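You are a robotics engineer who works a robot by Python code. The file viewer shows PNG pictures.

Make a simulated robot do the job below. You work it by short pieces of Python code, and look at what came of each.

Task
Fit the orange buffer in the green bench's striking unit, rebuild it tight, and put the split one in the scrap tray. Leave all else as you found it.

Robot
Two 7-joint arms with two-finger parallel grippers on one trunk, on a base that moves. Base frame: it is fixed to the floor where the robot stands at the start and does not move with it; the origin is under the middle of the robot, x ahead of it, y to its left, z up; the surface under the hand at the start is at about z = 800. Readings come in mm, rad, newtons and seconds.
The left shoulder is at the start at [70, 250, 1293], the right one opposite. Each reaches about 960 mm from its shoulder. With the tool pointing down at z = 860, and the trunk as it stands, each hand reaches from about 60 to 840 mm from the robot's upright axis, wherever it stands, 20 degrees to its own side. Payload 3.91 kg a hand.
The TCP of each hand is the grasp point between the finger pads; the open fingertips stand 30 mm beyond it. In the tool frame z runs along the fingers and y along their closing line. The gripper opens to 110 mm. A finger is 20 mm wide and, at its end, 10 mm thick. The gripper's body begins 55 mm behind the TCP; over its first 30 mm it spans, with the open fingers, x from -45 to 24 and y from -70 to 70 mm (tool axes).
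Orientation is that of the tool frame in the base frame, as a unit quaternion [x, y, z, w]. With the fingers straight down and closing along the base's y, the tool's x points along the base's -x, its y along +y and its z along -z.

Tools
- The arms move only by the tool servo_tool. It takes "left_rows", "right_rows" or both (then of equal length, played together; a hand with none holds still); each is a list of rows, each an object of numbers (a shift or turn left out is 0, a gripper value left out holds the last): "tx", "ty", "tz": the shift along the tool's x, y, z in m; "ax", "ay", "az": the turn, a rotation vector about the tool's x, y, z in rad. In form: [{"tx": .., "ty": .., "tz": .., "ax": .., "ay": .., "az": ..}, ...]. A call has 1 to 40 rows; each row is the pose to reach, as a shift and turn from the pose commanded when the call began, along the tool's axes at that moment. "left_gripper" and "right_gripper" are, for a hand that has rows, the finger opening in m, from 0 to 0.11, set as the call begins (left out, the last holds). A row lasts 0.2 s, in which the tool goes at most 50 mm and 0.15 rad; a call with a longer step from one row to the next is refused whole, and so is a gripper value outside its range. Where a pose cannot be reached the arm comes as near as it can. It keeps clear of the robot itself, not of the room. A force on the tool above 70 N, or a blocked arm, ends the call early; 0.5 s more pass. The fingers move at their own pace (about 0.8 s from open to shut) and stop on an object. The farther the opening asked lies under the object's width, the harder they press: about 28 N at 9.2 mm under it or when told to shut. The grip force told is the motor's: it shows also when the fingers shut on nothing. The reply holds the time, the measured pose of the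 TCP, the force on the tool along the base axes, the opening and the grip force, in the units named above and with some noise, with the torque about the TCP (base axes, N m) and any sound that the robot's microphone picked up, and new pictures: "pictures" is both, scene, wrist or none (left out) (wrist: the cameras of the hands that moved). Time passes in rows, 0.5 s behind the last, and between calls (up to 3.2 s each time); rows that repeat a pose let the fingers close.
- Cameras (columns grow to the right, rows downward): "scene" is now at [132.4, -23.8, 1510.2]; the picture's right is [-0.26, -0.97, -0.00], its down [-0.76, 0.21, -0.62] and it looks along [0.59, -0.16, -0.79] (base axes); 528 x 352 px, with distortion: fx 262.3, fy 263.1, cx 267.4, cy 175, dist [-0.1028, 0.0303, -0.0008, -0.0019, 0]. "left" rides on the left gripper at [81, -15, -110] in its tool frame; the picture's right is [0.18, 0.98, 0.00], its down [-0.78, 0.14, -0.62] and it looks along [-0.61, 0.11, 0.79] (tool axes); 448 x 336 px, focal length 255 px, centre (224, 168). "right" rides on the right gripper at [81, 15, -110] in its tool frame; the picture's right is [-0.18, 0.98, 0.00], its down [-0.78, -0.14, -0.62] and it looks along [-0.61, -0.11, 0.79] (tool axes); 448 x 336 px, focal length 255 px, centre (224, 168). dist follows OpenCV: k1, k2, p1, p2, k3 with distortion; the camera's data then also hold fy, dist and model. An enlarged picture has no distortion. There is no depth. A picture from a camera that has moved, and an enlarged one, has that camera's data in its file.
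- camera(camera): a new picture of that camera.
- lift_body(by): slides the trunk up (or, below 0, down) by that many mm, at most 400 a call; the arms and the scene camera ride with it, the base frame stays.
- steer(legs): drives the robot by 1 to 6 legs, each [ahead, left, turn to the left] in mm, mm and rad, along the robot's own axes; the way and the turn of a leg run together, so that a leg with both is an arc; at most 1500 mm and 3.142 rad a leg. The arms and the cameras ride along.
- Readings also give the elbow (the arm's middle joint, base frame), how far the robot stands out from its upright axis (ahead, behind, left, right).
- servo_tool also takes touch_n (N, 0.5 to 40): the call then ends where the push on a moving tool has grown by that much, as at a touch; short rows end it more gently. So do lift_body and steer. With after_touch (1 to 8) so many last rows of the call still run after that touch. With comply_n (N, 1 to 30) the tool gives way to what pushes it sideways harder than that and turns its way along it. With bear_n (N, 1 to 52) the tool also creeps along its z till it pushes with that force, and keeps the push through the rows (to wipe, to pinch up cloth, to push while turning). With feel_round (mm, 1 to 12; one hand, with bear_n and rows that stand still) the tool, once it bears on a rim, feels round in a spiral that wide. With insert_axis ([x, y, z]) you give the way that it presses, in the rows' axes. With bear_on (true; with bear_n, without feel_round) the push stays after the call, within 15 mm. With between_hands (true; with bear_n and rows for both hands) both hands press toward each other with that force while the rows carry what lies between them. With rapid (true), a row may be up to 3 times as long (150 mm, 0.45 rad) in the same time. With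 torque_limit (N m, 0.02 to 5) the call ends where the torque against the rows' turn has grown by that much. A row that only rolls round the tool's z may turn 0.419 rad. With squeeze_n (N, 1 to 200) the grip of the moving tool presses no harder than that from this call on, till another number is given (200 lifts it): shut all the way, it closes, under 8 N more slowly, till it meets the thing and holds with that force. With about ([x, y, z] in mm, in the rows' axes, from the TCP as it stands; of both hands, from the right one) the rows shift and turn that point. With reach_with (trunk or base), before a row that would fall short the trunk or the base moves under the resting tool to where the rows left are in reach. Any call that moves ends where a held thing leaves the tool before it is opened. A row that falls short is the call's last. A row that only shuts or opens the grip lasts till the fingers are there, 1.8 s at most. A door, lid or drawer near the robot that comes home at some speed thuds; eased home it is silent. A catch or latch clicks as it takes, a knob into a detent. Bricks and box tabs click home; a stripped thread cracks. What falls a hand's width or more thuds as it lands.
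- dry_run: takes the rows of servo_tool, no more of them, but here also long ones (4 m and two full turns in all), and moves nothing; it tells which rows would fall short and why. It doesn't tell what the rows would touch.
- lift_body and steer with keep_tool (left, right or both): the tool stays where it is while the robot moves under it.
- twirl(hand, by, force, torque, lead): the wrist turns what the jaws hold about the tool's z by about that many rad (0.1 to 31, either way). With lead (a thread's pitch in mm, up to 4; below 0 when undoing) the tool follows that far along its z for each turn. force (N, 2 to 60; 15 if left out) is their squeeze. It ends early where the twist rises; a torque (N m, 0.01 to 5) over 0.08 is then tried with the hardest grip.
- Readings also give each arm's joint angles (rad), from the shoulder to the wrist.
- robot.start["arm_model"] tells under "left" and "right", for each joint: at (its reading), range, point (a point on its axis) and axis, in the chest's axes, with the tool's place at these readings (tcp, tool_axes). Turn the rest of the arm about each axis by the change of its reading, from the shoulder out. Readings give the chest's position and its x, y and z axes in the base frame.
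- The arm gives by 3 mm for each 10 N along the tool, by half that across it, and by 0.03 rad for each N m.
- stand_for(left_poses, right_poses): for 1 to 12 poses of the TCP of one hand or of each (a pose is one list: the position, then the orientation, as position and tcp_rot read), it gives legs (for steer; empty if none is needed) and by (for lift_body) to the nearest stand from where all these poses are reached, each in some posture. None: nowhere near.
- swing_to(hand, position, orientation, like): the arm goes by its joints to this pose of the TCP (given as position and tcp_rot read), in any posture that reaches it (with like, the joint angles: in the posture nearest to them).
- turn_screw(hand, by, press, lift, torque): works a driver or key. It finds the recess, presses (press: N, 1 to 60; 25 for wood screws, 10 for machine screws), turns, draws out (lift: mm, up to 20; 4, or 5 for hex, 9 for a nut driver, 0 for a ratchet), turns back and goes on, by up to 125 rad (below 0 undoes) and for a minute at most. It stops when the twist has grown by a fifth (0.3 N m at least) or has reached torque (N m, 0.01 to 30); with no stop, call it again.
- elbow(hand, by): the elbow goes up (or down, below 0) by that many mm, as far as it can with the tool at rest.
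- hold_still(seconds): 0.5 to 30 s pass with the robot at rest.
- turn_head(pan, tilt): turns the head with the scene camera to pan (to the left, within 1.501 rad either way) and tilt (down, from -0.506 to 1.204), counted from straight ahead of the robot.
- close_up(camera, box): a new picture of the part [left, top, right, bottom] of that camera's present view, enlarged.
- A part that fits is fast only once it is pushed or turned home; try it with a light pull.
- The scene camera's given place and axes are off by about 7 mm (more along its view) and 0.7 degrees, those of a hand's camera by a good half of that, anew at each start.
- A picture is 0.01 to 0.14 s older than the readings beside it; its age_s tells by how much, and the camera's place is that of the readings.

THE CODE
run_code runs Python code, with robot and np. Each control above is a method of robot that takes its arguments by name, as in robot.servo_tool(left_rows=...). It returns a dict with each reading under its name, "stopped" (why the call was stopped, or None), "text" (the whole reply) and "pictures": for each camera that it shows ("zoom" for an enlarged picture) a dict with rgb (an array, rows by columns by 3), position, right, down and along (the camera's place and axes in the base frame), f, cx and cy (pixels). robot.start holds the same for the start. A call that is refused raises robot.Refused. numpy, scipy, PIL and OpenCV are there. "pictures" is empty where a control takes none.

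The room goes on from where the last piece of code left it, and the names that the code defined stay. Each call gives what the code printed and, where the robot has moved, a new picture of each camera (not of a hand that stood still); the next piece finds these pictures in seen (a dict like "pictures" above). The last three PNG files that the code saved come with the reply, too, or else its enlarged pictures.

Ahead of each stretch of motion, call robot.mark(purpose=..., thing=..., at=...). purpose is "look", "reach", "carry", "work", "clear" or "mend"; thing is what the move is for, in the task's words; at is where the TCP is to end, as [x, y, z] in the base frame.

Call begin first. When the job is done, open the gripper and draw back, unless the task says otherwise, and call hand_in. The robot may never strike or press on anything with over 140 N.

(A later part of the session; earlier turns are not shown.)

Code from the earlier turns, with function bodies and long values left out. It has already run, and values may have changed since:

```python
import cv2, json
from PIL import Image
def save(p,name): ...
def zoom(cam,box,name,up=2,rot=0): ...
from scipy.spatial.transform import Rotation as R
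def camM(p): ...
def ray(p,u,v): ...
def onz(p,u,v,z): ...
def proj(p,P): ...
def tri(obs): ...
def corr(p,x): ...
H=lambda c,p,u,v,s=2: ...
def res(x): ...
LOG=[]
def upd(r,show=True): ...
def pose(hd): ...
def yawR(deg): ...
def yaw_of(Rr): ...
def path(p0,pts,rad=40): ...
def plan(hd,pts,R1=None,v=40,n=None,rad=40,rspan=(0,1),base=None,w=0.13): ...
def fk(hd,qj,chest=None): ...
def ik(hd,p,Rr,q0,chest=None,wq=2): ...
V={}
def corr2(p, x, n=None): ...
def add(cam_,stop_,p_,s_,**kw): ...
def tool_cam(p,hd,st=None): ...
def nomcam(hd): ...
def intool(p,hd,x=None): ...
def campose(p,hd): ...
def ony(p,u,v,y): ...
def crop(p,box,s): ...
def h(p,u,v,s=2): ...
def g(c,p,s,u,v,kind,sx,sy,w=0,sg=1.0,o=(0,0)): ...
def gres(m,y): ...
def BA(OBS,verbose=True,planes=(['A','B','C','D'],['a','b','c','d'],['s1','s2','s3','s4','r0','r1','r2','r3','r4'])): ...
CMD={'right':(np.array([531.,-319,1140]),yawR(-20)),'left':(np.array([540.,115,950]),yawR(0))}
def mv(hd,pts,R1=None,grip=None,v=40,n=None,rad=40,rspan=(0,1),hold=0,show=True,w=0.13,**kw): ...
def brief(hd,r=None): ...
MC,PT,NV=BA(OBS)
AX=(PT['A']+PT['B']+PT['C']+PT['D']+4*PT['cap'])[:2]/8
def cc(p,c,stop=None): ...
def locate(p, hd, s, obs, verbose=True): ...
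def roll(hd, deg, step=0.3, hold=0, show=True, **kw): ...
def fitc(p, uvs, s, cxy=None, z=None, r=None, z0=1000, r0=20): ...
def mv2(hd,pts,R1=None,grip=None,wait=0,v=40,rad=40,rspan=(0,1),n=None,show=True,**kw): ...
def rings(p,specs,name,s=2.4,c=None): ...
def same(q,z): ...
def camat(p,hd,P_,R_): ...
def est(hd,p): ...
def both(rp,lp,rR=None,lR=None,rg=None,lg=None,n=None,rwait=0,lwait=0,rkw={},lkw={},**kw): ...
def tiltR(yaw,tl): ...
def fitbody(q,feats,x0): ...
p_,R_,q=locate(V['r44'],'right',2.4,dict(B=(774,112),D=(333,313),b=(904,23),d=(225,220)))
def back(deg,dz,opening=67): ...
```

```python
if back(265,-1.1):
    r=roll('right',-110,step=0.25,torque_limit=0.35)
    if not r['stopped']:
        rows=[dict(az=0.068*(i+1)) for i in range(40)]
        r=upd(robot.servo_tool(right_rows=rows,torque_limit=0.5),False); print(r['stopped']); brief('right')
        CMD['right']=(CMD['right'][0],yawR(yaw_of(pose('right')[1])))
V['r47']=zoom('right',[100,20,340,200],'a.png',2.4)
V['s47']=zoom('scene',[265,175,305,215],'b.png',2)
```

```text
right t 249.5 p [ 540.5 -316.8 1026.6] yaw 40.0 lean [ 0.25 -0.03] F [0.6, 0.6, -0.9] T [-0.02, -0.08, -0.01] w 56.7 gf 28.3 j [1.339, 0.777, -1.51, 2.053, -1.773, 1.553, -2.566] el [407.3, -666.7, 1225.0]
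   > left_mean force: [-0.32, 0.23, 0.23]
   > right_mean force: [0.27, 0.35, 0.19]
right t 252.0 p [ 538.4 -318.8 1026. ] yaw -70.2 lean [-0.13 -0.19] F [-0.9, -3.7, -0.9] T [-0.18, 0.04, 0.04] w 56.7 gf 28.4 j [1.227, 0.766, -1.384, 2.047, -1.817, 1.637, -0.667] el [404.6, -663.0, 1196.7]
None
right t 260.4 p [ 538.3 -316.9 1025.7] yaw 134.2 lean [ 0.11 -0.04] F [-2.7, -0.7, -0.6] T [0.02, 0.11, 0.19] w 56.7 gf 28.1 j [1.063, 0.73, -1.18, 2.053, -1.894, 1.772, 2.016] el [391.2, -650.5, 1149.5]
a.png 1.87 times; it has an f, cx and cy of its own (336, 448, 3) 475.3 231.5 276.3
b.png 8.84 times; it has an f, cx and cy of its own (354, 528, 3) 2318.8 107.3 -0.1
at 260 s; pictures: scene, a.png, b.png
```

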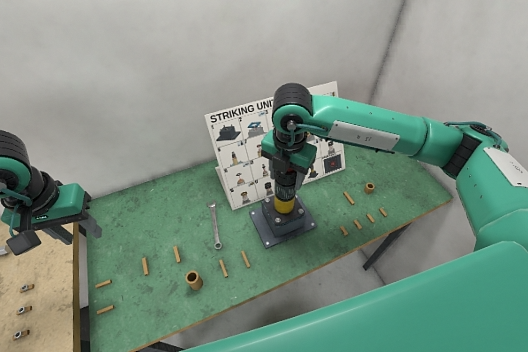

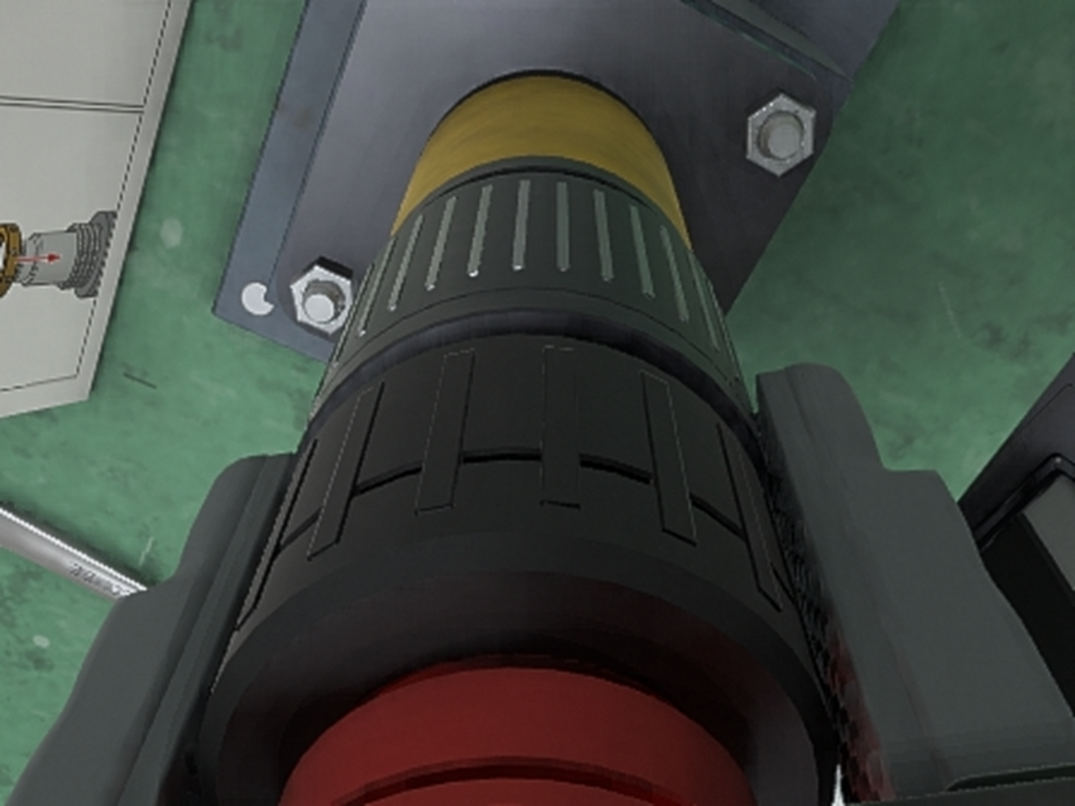

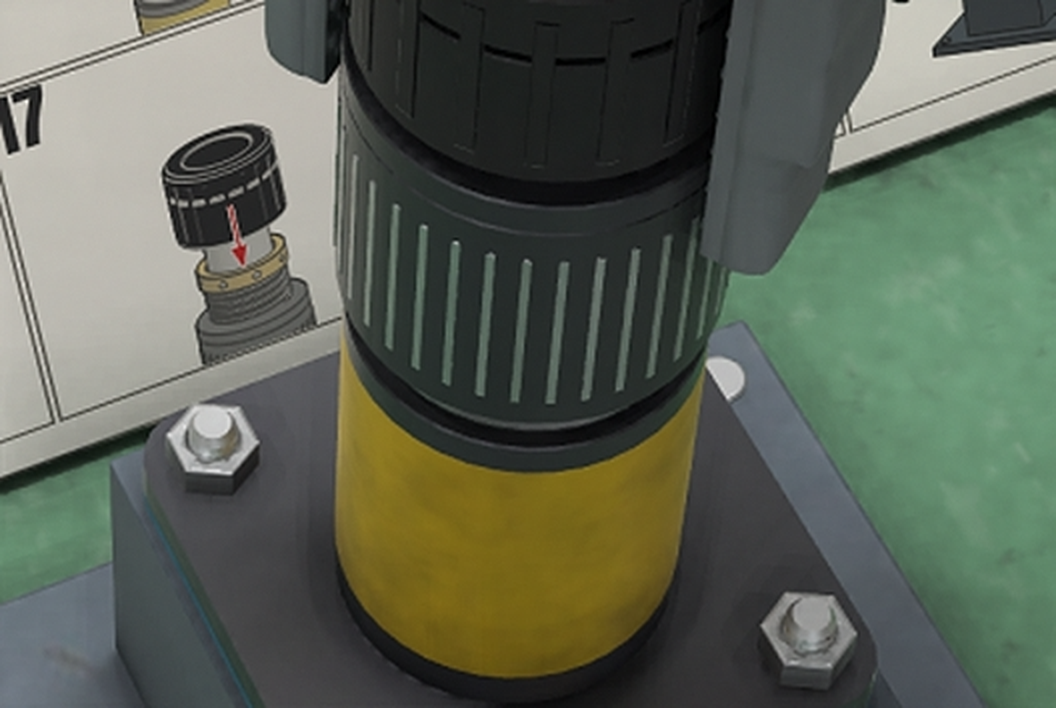

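```python
rows=[dict(az=0.03*(i+1)) for i in range(16)]
r=upd(robot.servo_tool(right_rows=rows,torque_limit=0.6),False); print(r['stopped']); brief('right')
V['r48']=zoom('right',[100,20,340,200],'a.png',2.4)
```

```text
None
right t 263.8 p [ 537.2 -318.2 1025.7] yaw 108.0 lean [ 0.12 -0.23] F [-1.1, -2.3, 0.5] T [-0.02, -0.02, 0.68] w 55.7 gf 26.4 j [1.025, 0.716, -1.129, 2.051, -1.913, 1.805, 2.463] el [386.7, -649.0, 1138.0]
a.png 1.87 times; it has an f, cx and cy of its own (336, 448, 3) 475.3 231.5 276.3
at 264 s; pictures: scene, right, a.png
```

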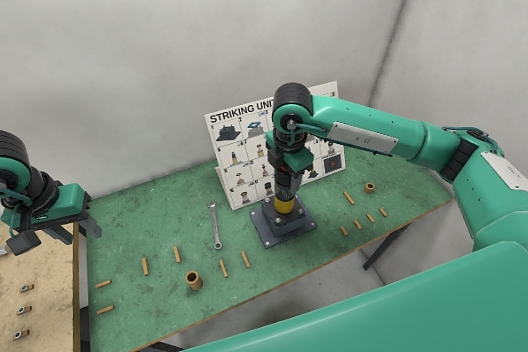

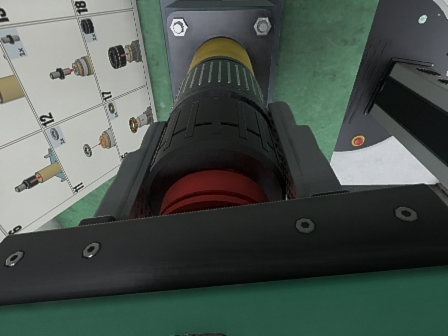

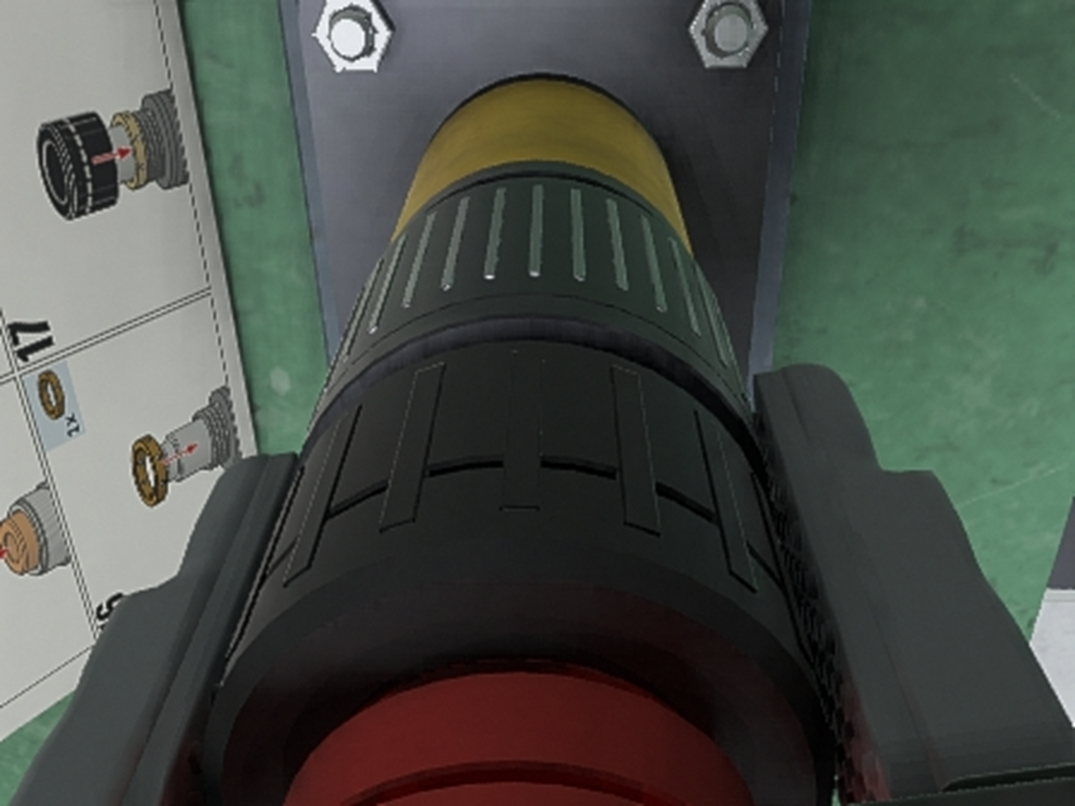

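```python
V['s48']=zoom('scene',[265,175,305,215],'b.png',2)
rows=[dict(az=0.03*(i+1)) for i in range(7)]
r=upd(robot.servo_tool(right_rows=rows,torque_limit=0.8),False); print(r['stopped']); brief('right')
V['r49']=zoom('right',[100,20,340,200],'a.png',2.4)
V['s49']=zoom('scene',[265,175,305,215],'c.png',2)
```

```text
b.png 8.84 times; it has an f, cx and cy of its own (354, 528, 3) 2318.8 107.3 -0.1
None
right t 265.4 p [ 538.8 -316.6 1025.9] yaw 95.3 lean [-0.07 -0.25] F [-3.0, -1.1, 0.3] T [0.01, 0.01, 0.42] w 56.9 gf 27.8 j [1.005, 0.707, -1.105, 2.049, -1.922, 1.824, 2.679] el [384.8, -644.3, 1132.4]
a.png 1.87 times; it has an f, cx and cy of its own (336, 448, 3) 475.3 231.5 276.3
c.png 8.84 times; it has an f, cx and cy of its own (354, 528, 3) 2318.8 107.3 -0.1
at 265 s; pictures: scene, right, b.png, a.png, c.png
```

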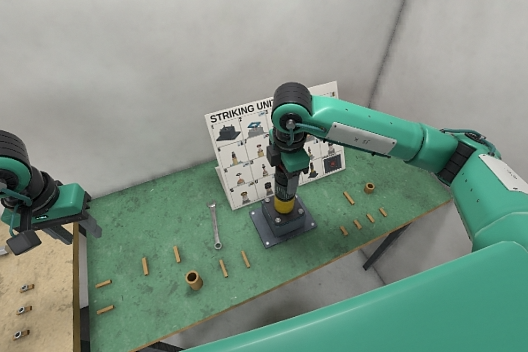

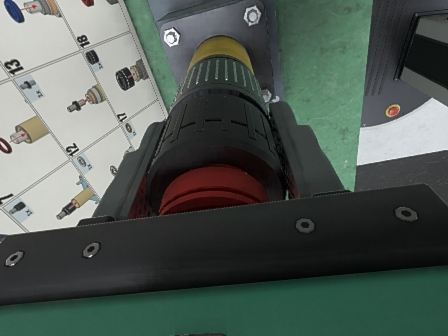

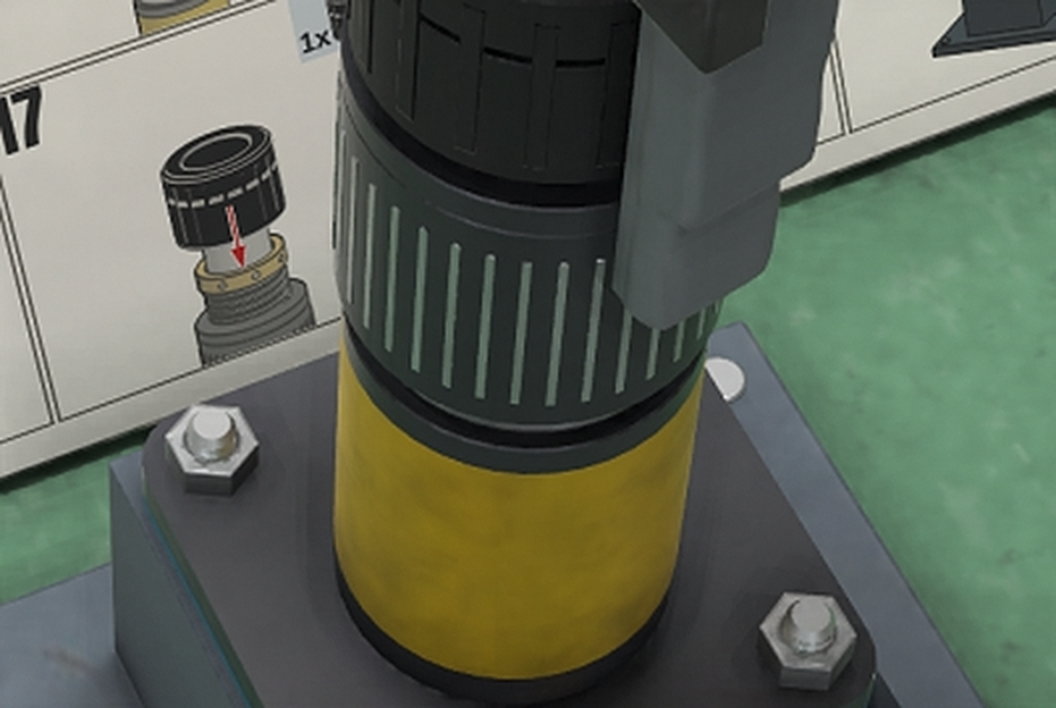

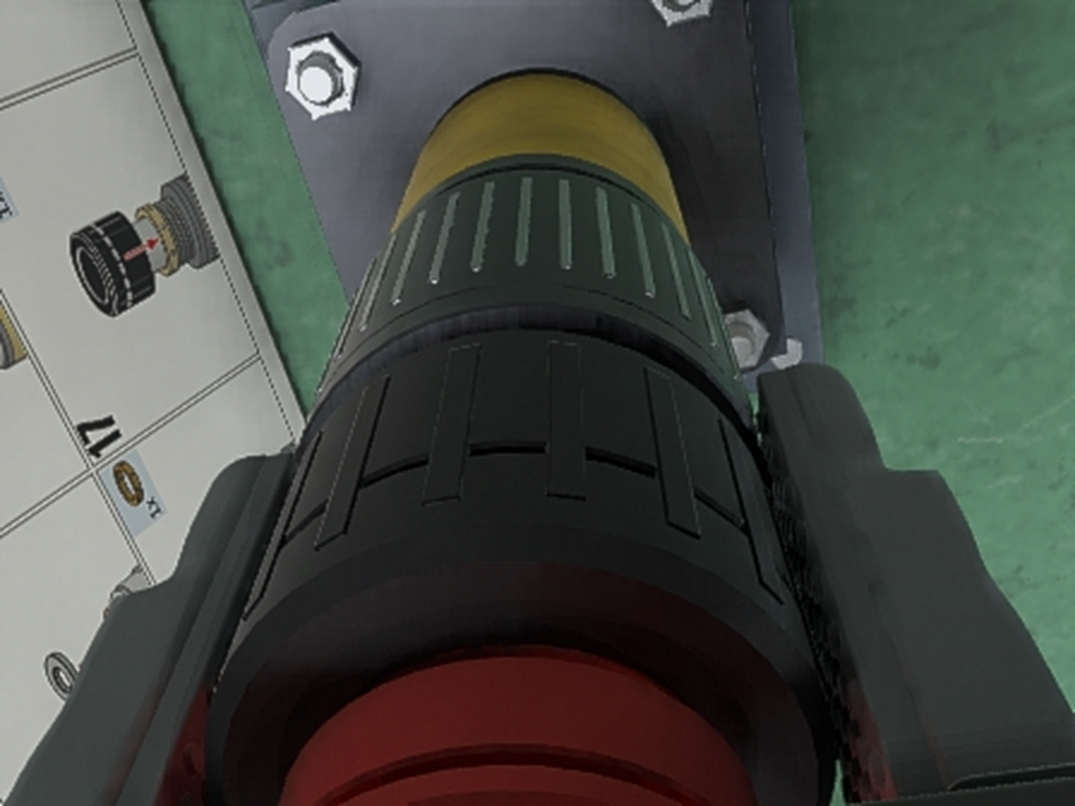

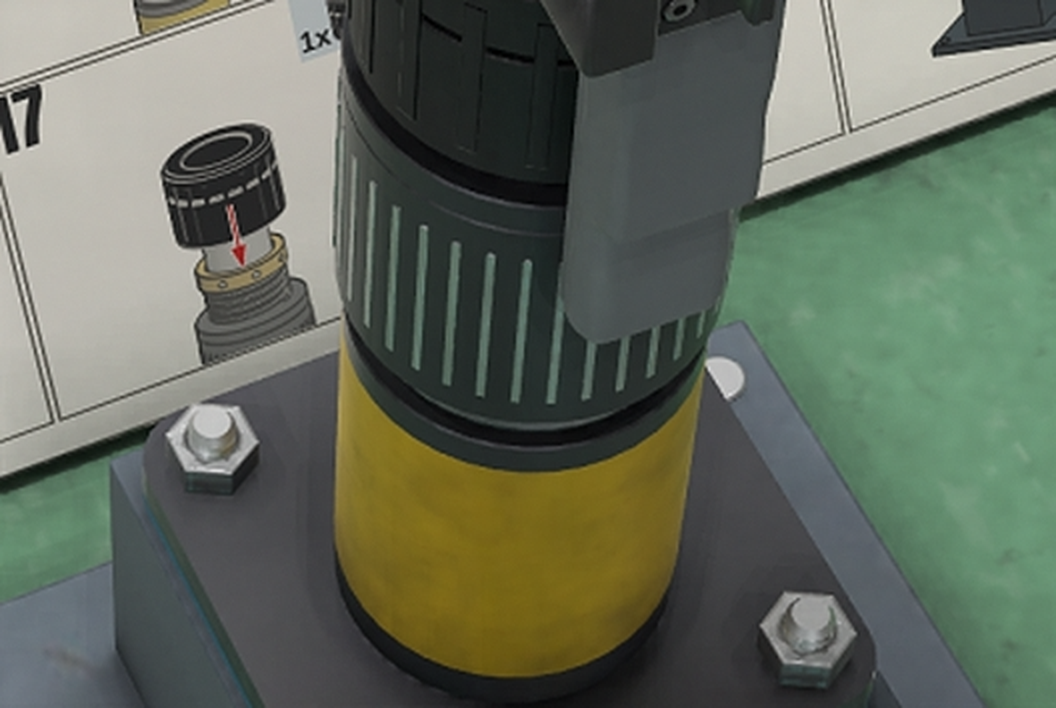

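```python
def angs(q,uvs,s,r_,zs=None):
    out=[]
    for u,v in uvs:
        o,d=ray(*h(q,u,v,s)); oo=o[:2]-AX; dd=d[:2]; A_=dd@dd; B_=2*oo@dd; C_=oo@oo-r_*r_
        t=(-B_-np.sqrt(B_*B_-4*A_*C_))/(2*A_); P=o+t*d; out.append((np.degrees(np.arctan2(P[1]-AX[1],P[0]-AX[0])),P[2]))
    return np.array(out)
def qq(p,yaw_only=True):
    P_,R_=campose(p,'right'); return camat(p,'right',np.r_[539.4,-317.4,1026.3],yawR(yaw_of(R_))),yaw_of(R_)
for nm_,sl,no in [('r5',[(351,556),(465,520),(591,522),(706,565)],[(452,292),(495,282),(540,280),(584,285),(627,297)]),
                  ('r46',[(410,522),(538,508),(660,534)],[(456,284),(500,275),(545,274),(589,280),(632,293)]),
                  ('r47',[(323,553),(435,511),(560,504),(680,541)],[(430,289),(474,274),(518,268),(563,270),(608,279)]),
                  ('r48',[(398,526),(520,508),(642,530)],[(446,288),(490,277),(535,275),(580,279),(623,289)]),
                  ('r49',[(332,545),(442,500),(567,497),(684,531)],[(434,282),(478,269),(522,264),(567,267),(611,276)])]:
    q,yw=qq(V[nm_]); print(nm_,'yaw %.1f'%yw,'sleeve',angs(q,sl,2.4,28)[:,0],'nose',angs(q,no,2.4,28.8)[:,0])
# same scene box before and after
def reg(p,uv,s):
    c0=cc(p,0,2); d=np.array(h(c0,*uv,s)[1:])-proj(c0,PT['A'])[0]; c0['cx']+=d[0]; c0['cy']+=d[1]; return c0
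print('orig',angs(reg(V['s3'],(452,794),3),[(676,758),(707,767),(739,772),(772,772),(804,767),(835,758)],3,29.2).T)
print('s7 (185 deg undone)',angs(reg(V['s7'],(211,411),2),[(470,379),(505,387),(540,390),(576,388),(610,381)],2,29.2).T)
print('s9 (off)',angs(reg(V['s9'],(212,414),2),[(478,364),(513,372),(548,374),(584,371),(619,363)],2,29.2).T)
print('s46',angs(reg(V['s46'],(209,418),2),[(461,383),(495,393),(530,397),(566,396),(601,390)],2,29.2).T)
print('now',angs(reg(V['s49'],(210,418),2),[(446,384),(480,396),(515,402),(551,404),(586,400)],2,29.2).T)
```

```text
r5 yaw -139.8 sleeve [56.66 37.83 18.4  -1.16] nose [46.82 37.25 27.53 17.96  8.09]
r46 yaw 134.6 sleeve [-38.09 -58.39 -77.97] nose [-38.8  -48.74 -58.57 -68.25 -78.23]
r47 yaw 134.3 sleeve [-21.78 -42.4  -62.12 -81.84] nose [-32.57 -43.04 -52.9  -62.82 -73.02]
r48 yaw 107.8 sleeve [ -62.84  -82.33 -101.54] nose [ -63.25  -73.29  -83.12  -92.92 -102.75]
r49 yaw 95.1 sleeve [ -62.77  -82.47 -102.35 -121.98] nose [ -72.44  -82.98  -92.87 -102.84 -112.89]
orig [[ 139.77  149.4   158.96  168.72  178.37 -171.72]
 [ 973.92  973.94  973.85  973.89  974.04  974.  ]]
s7 (185 deg undone) [[ 144.67  154.49  164.07  174.   -176.23]
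 [ 973.44  973.32  973.19  973.05  972.9 ]]
s9 (off) [[ 146.12  155.83  165.33  175.22 -174.71]
 [ 978.42  978.12  978.07  978.01  977.88]]
s46 [[ 142.76  152.41  162.03  171.93 -178.11]
 [ 974.05  973.64  973.52  973.4   973.22]]
now [[138.16 148.07 157.81 167.71 177.51]
 [972.34 972.04 971.98 971.66 971.56]]
at 265 s; pictures: none, as the robot has not moved
```

```python
robot.mark(purpose='work',thing='striking unit nose',at=[539.3,-317.4,1030])
r=upd(robot.servo_tool(right_rows=[dict(tz=-0.002),dict(tz=-0.0045),dict(tz=-0.0045)]),False); brief('right')
V['s50']=zoom('scene',[265,175,305,215],'c.png',2)
```

```text
right t 266.0 p [ 538.8 -316.6 1025.9] yaw 94.9 lean [ 0.01 -0.16] F [-0.4, 0.9, -10.0] T [0.07, -0.11, 0.29] w 56.6 gf 28.3 j [1.005, 0.709, -1.105, 2.054, -1.922, 1.826, 2.683] el [386.2, -643.5, 1131.0]
c.png 8.84 times; it has an f, cx and cy of its own (354, 528, 3) 2318.8 107.3 -0.1
at 266 s; pictures: scene, c.png
```

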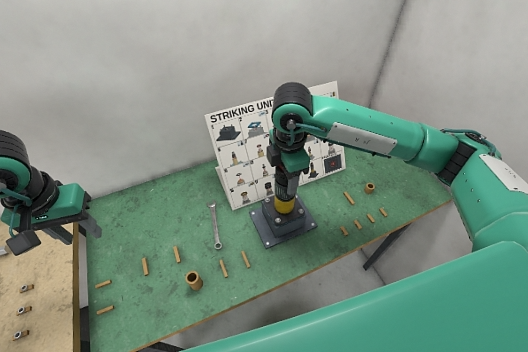

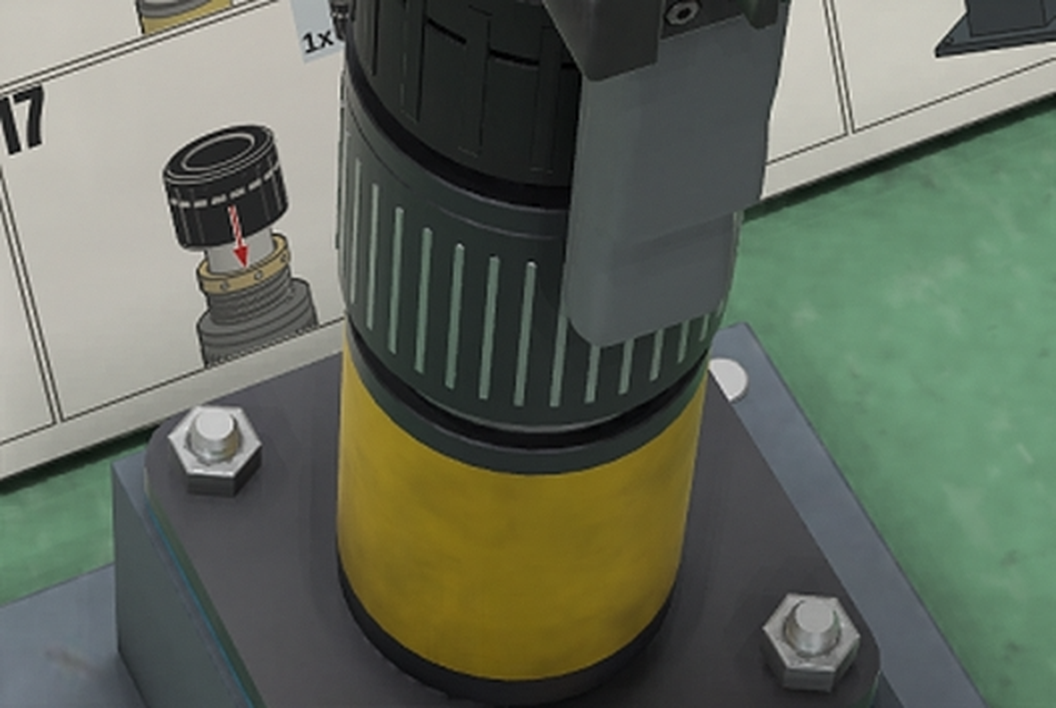

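```python
V['s51']=robot.close_up(camera='scene',box=[258,150,318,215])['pictures']['zoom']
def gray(p): return cv2.cvtColor(np.ascontiguousarray(p['rgb']).astype(np.uint8),cv2.COLOR_RGB2GRAY).astype(np.float32)
def shift(a,b,box):
    x0,y0,x1,y1=box; A_=cv2.resize(a,None,fx=6,fy=6,interpolation=cv2.INTER_CUBIC); B_=cv2.resize(b,None,fx=6,fy=6,interpolation=cv2.INTER_CUBIC)
    t=A_[y0*6:y1*6,x0*6:x1*6]; s=B_[y0*6-30:y1*6+30,x0*6-18:x1*6+18]; m=cv2.matchTemplate(s,t,cv2.TM_CCOEFF_NORMED); _,v,_,l=cv2.minMaxLoc(m); return (l[0]-18)/6,(l[1]-30)/6,round(v,3)
a,b=gray(V['s3']),gray(V['s51'])
print('housing top edge',shift(a,b,(205,271,290,290)),'housing foot',shift(a,b,(195,320,290,348)),'stud',shift(a,b,(130,250,175,290)))
print('rib ends',shift(a,b,(210,243,270,262)),'rib tops',shift(a,b,(192,185,240,218)))
im=np.hstack([V['s3']['rgb'][120:354,150:340],V['s51']['rgb'][120:354,150:340]]); Image.fromarray(im).resize((380*4,234*4),Image.LANCZOS).save('a.png')
```

```text
housing top edge (0.16666666666666666, 3.1666666666666665, 0.996) housing foot (0.16666666666666666, 2.8333333333333335, 0.989) stud (0.16666666666666666, 2.8333333333333335, 0.98)
rib ends (-1.3333333333333333, 2.6666666666666665, 0.964) rib tops (-1.0, 3.1666666666666665, 0.934)
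at 266 s; pictures: a.png
```

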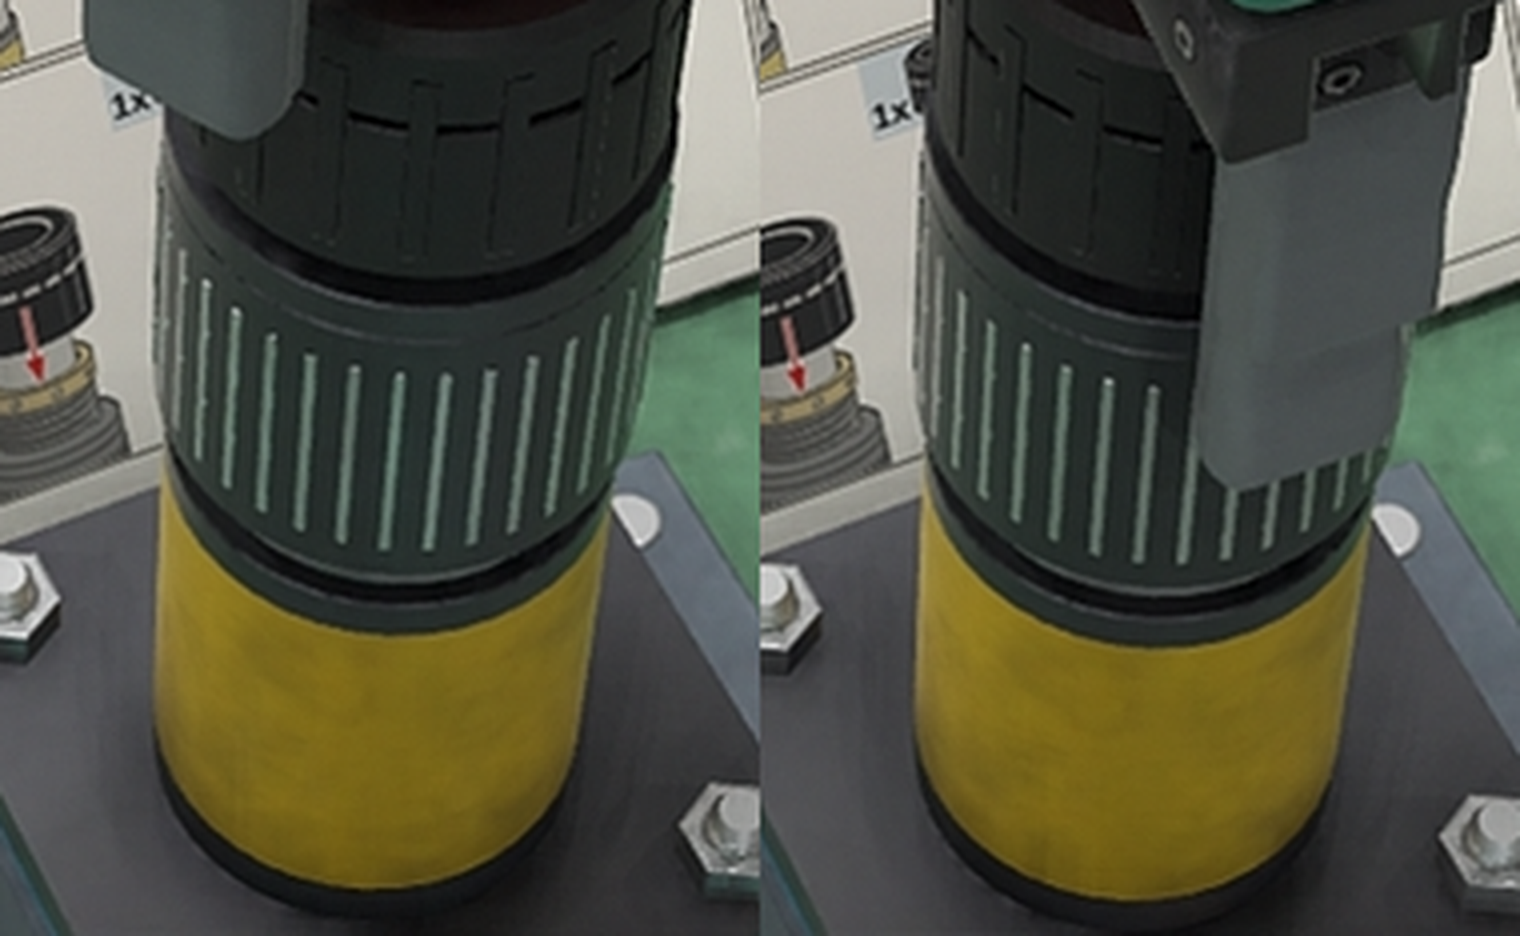

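```python
CMD['right']=(np.array([539.2,-317.2,1030.0]),yawR(95))
robot.mark(purpose='clear',thing='striking unit nose',at=[500,-470,1190])
pl_=plan('right',[(539.2,-317.2,1175),(500,-470,1190)],yawR(135),base=CMD['right'],v=35,rad=40,rspan=(.3,1))
rows=[dict(tz=0.003),dict(tz=0.003)]+pl_
print(robot.dry_run(right_rows=rows)['text'])
r=upd(robot.servo_tool(right_rows=rows,right_gripper=0.09),False); print(r['stopped']); brief('right')
zoom('scene',[245,140,335,250],'a.png',3); zoom('scene',[335,105,440,245],'b.png',3); zoom('scene',[70,190,270,320],'c.png',2.5);
```

```text
every row is in reach
None
right t 269.3 p [ 499.1 -471.  1191.2] yaw 134.6 lean [ 0.11 -0.04] F [0.3, 0.2, 0.0] T [0.01, -0.02, 0.01] w 90.0 gf 0.1 j [1.518, 1.183, -1.25, 2.175, -1.435, 1.805, 1.798] el [280.6, -761.8, 1293.7]
a.png 3.18 times; it has an f, cx and cy of its own (354, 528, 3) 835.4 190.2 111.9
b.png 2.41 times; it has an f, cx and cy of its own (354, 528, 3) 631.6 -37.6 176.6
c.png 2.46 times; it has an f, cx and cy of its own (354, 528, 3) 645.3 520.9 -32.9
at 269 s; pictures: scene, right, a.png, b.png, c.png
```

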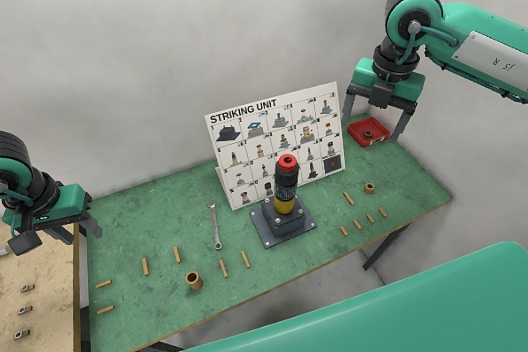

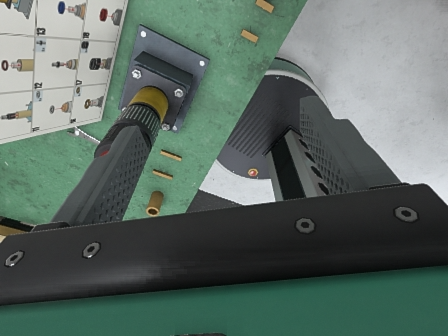

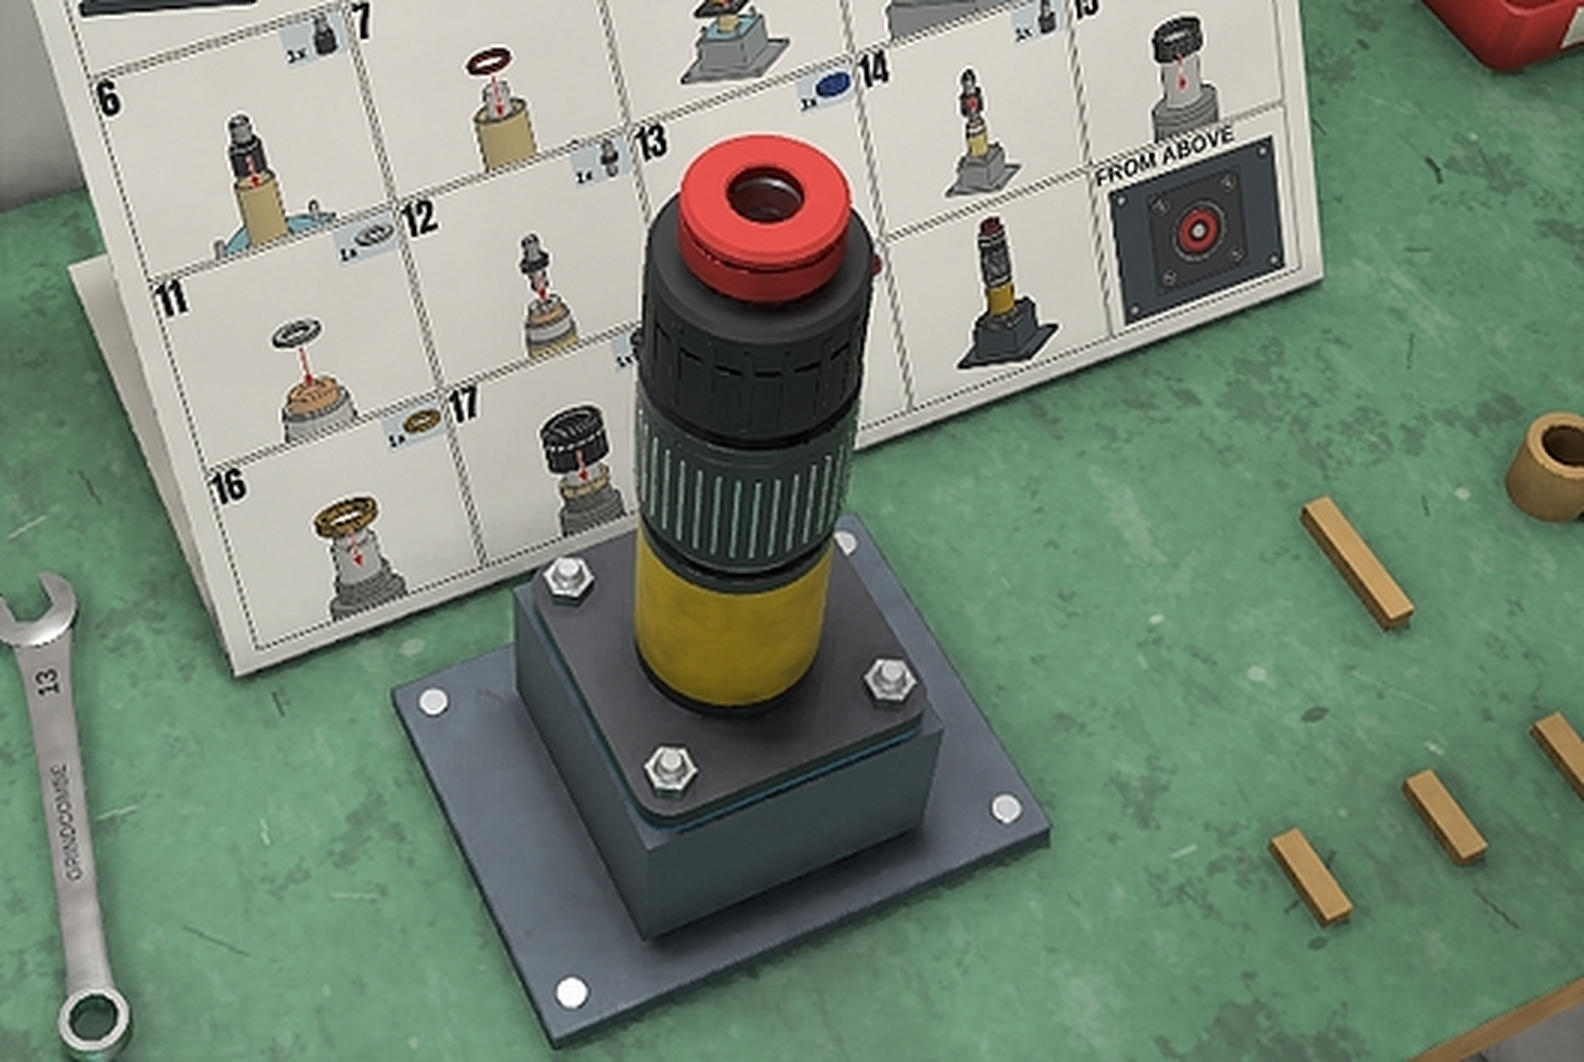

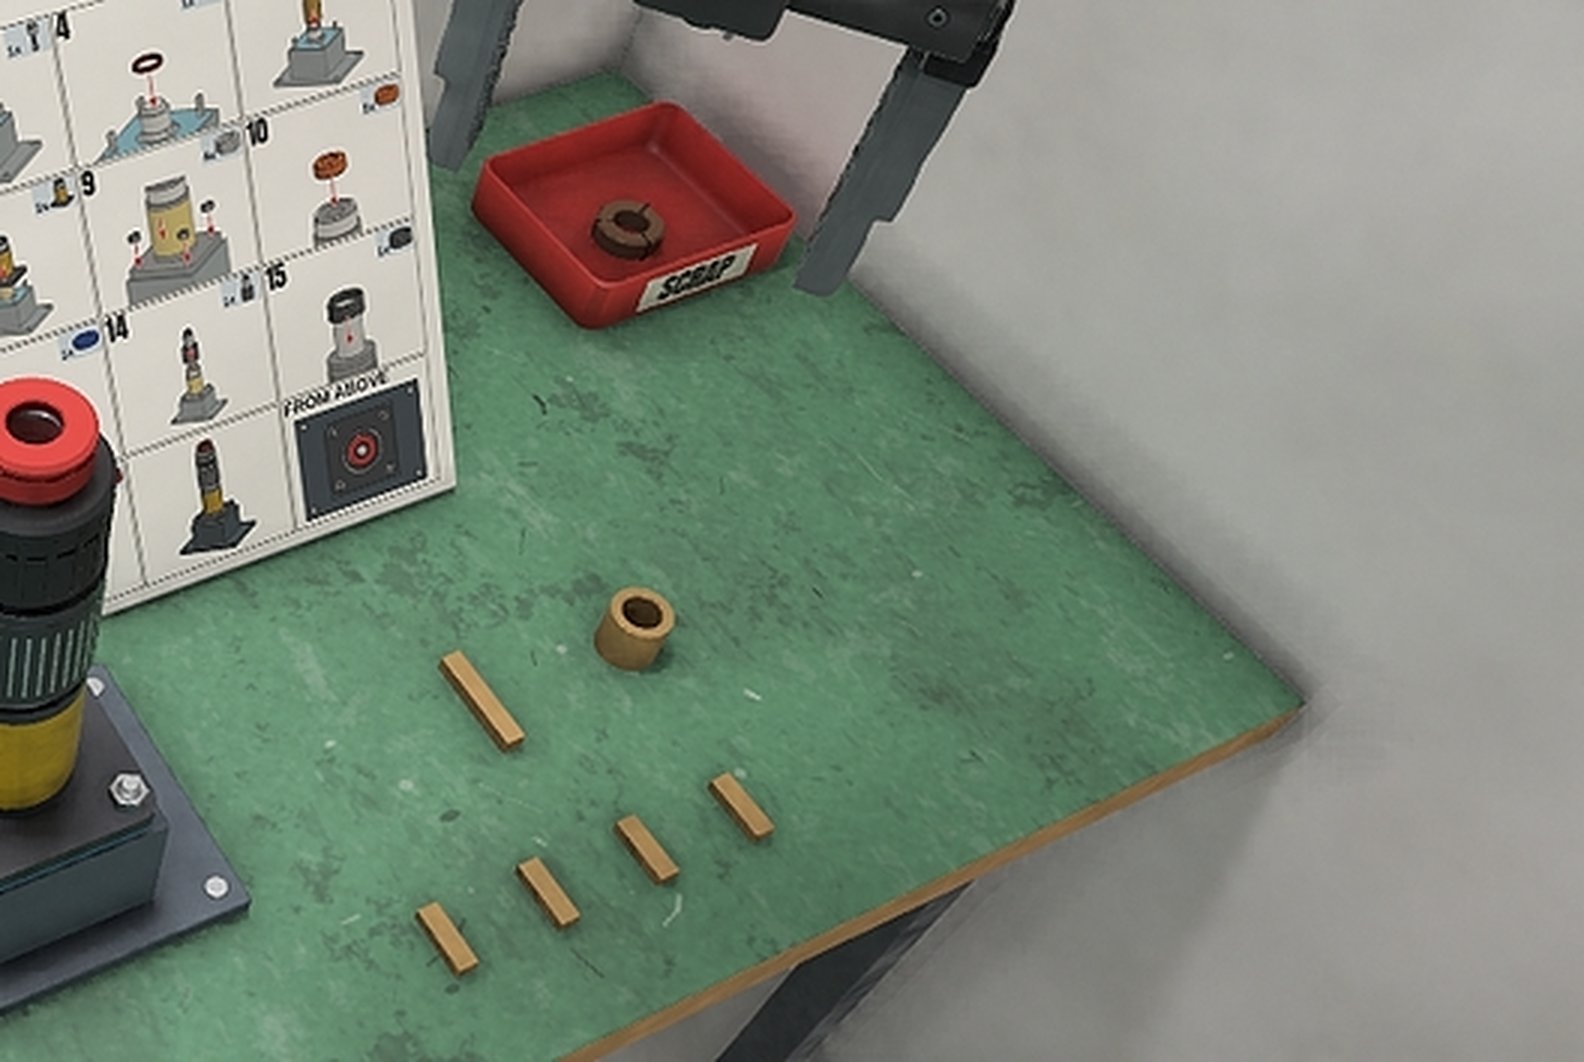

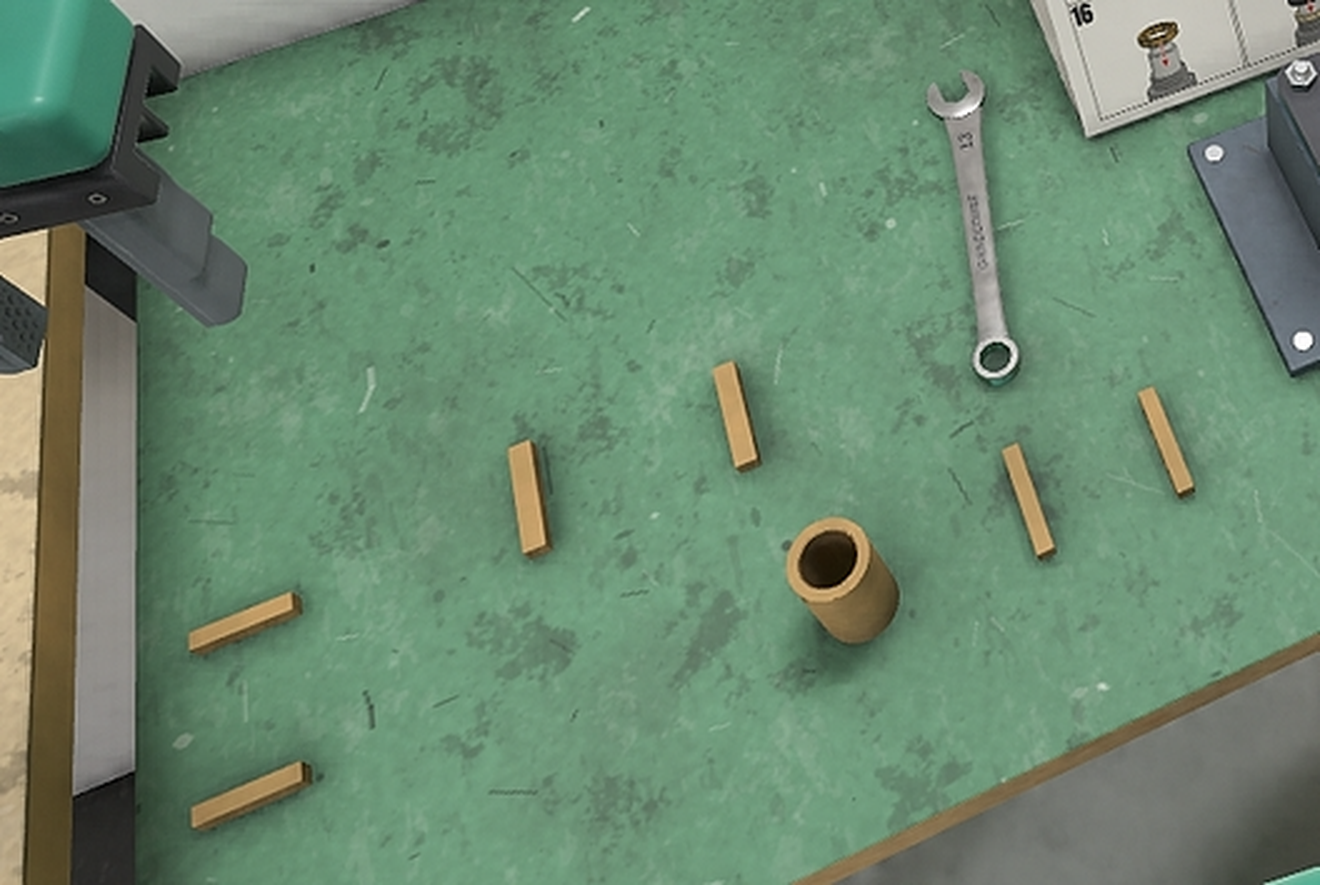

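```python
print({k for l in LOG for k in l}-set(robot.start))
print([ (l['clock'],l['stopped'][:40]) for l in LOG if l.get('stopped')])
z=robot.close_up(camera='scene',box=[245,145,325,255])['pictures']['zoom']
a,b=gray(V['s1']),gray(z)
print('cap',shift(a,b,(240,28,296,82)),'sleeve',shift(a,b,(232,85,298,128)),'nose foot',shift(a,b,(230,160,288,182)),'stud',shift(a,b,(192,165,214,186)))
```

```text
{'fingers rolled', 'stopped in row 17 (right hand)', 'strokes', 'stopped in row 10 (right hand)', 'right_mean force', "right joints allow a turn about the tool's z of", 'stopped in row 8 (left hand)', 'left_mean force', "left joints allow a turn about the tool's z of"}
[(138.1, 'stopped in row 10 (right hand): the forc'), (159.6, 'stopped in row 10 (right hand): the forc'), (178.1, 'stopped in row 8 (left hand): the force '), (197.5, 'stopped in row 10 (right hand): the forc'), (218.7, 'stopped in row 17 (right hand): the forc')]
cap (3.0, 2.5, 0.965) sleeve (3.0, 1.8333333333333333, 0.779) nose foot (2.1666666666666665, 1.6666666666666667, 0.947) stud (2.6666666666666665, 1.5, 0.965)
at 269 s; pictures: 268_zoom.png
```

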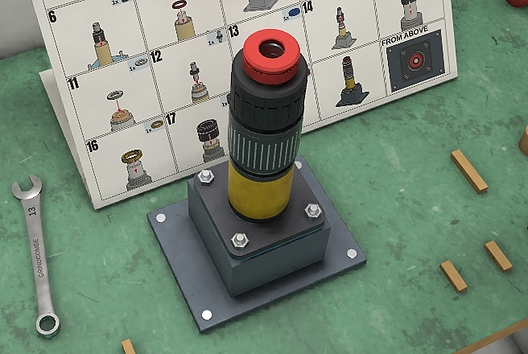

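Request:
hand_in()

```text
Handed in.
```

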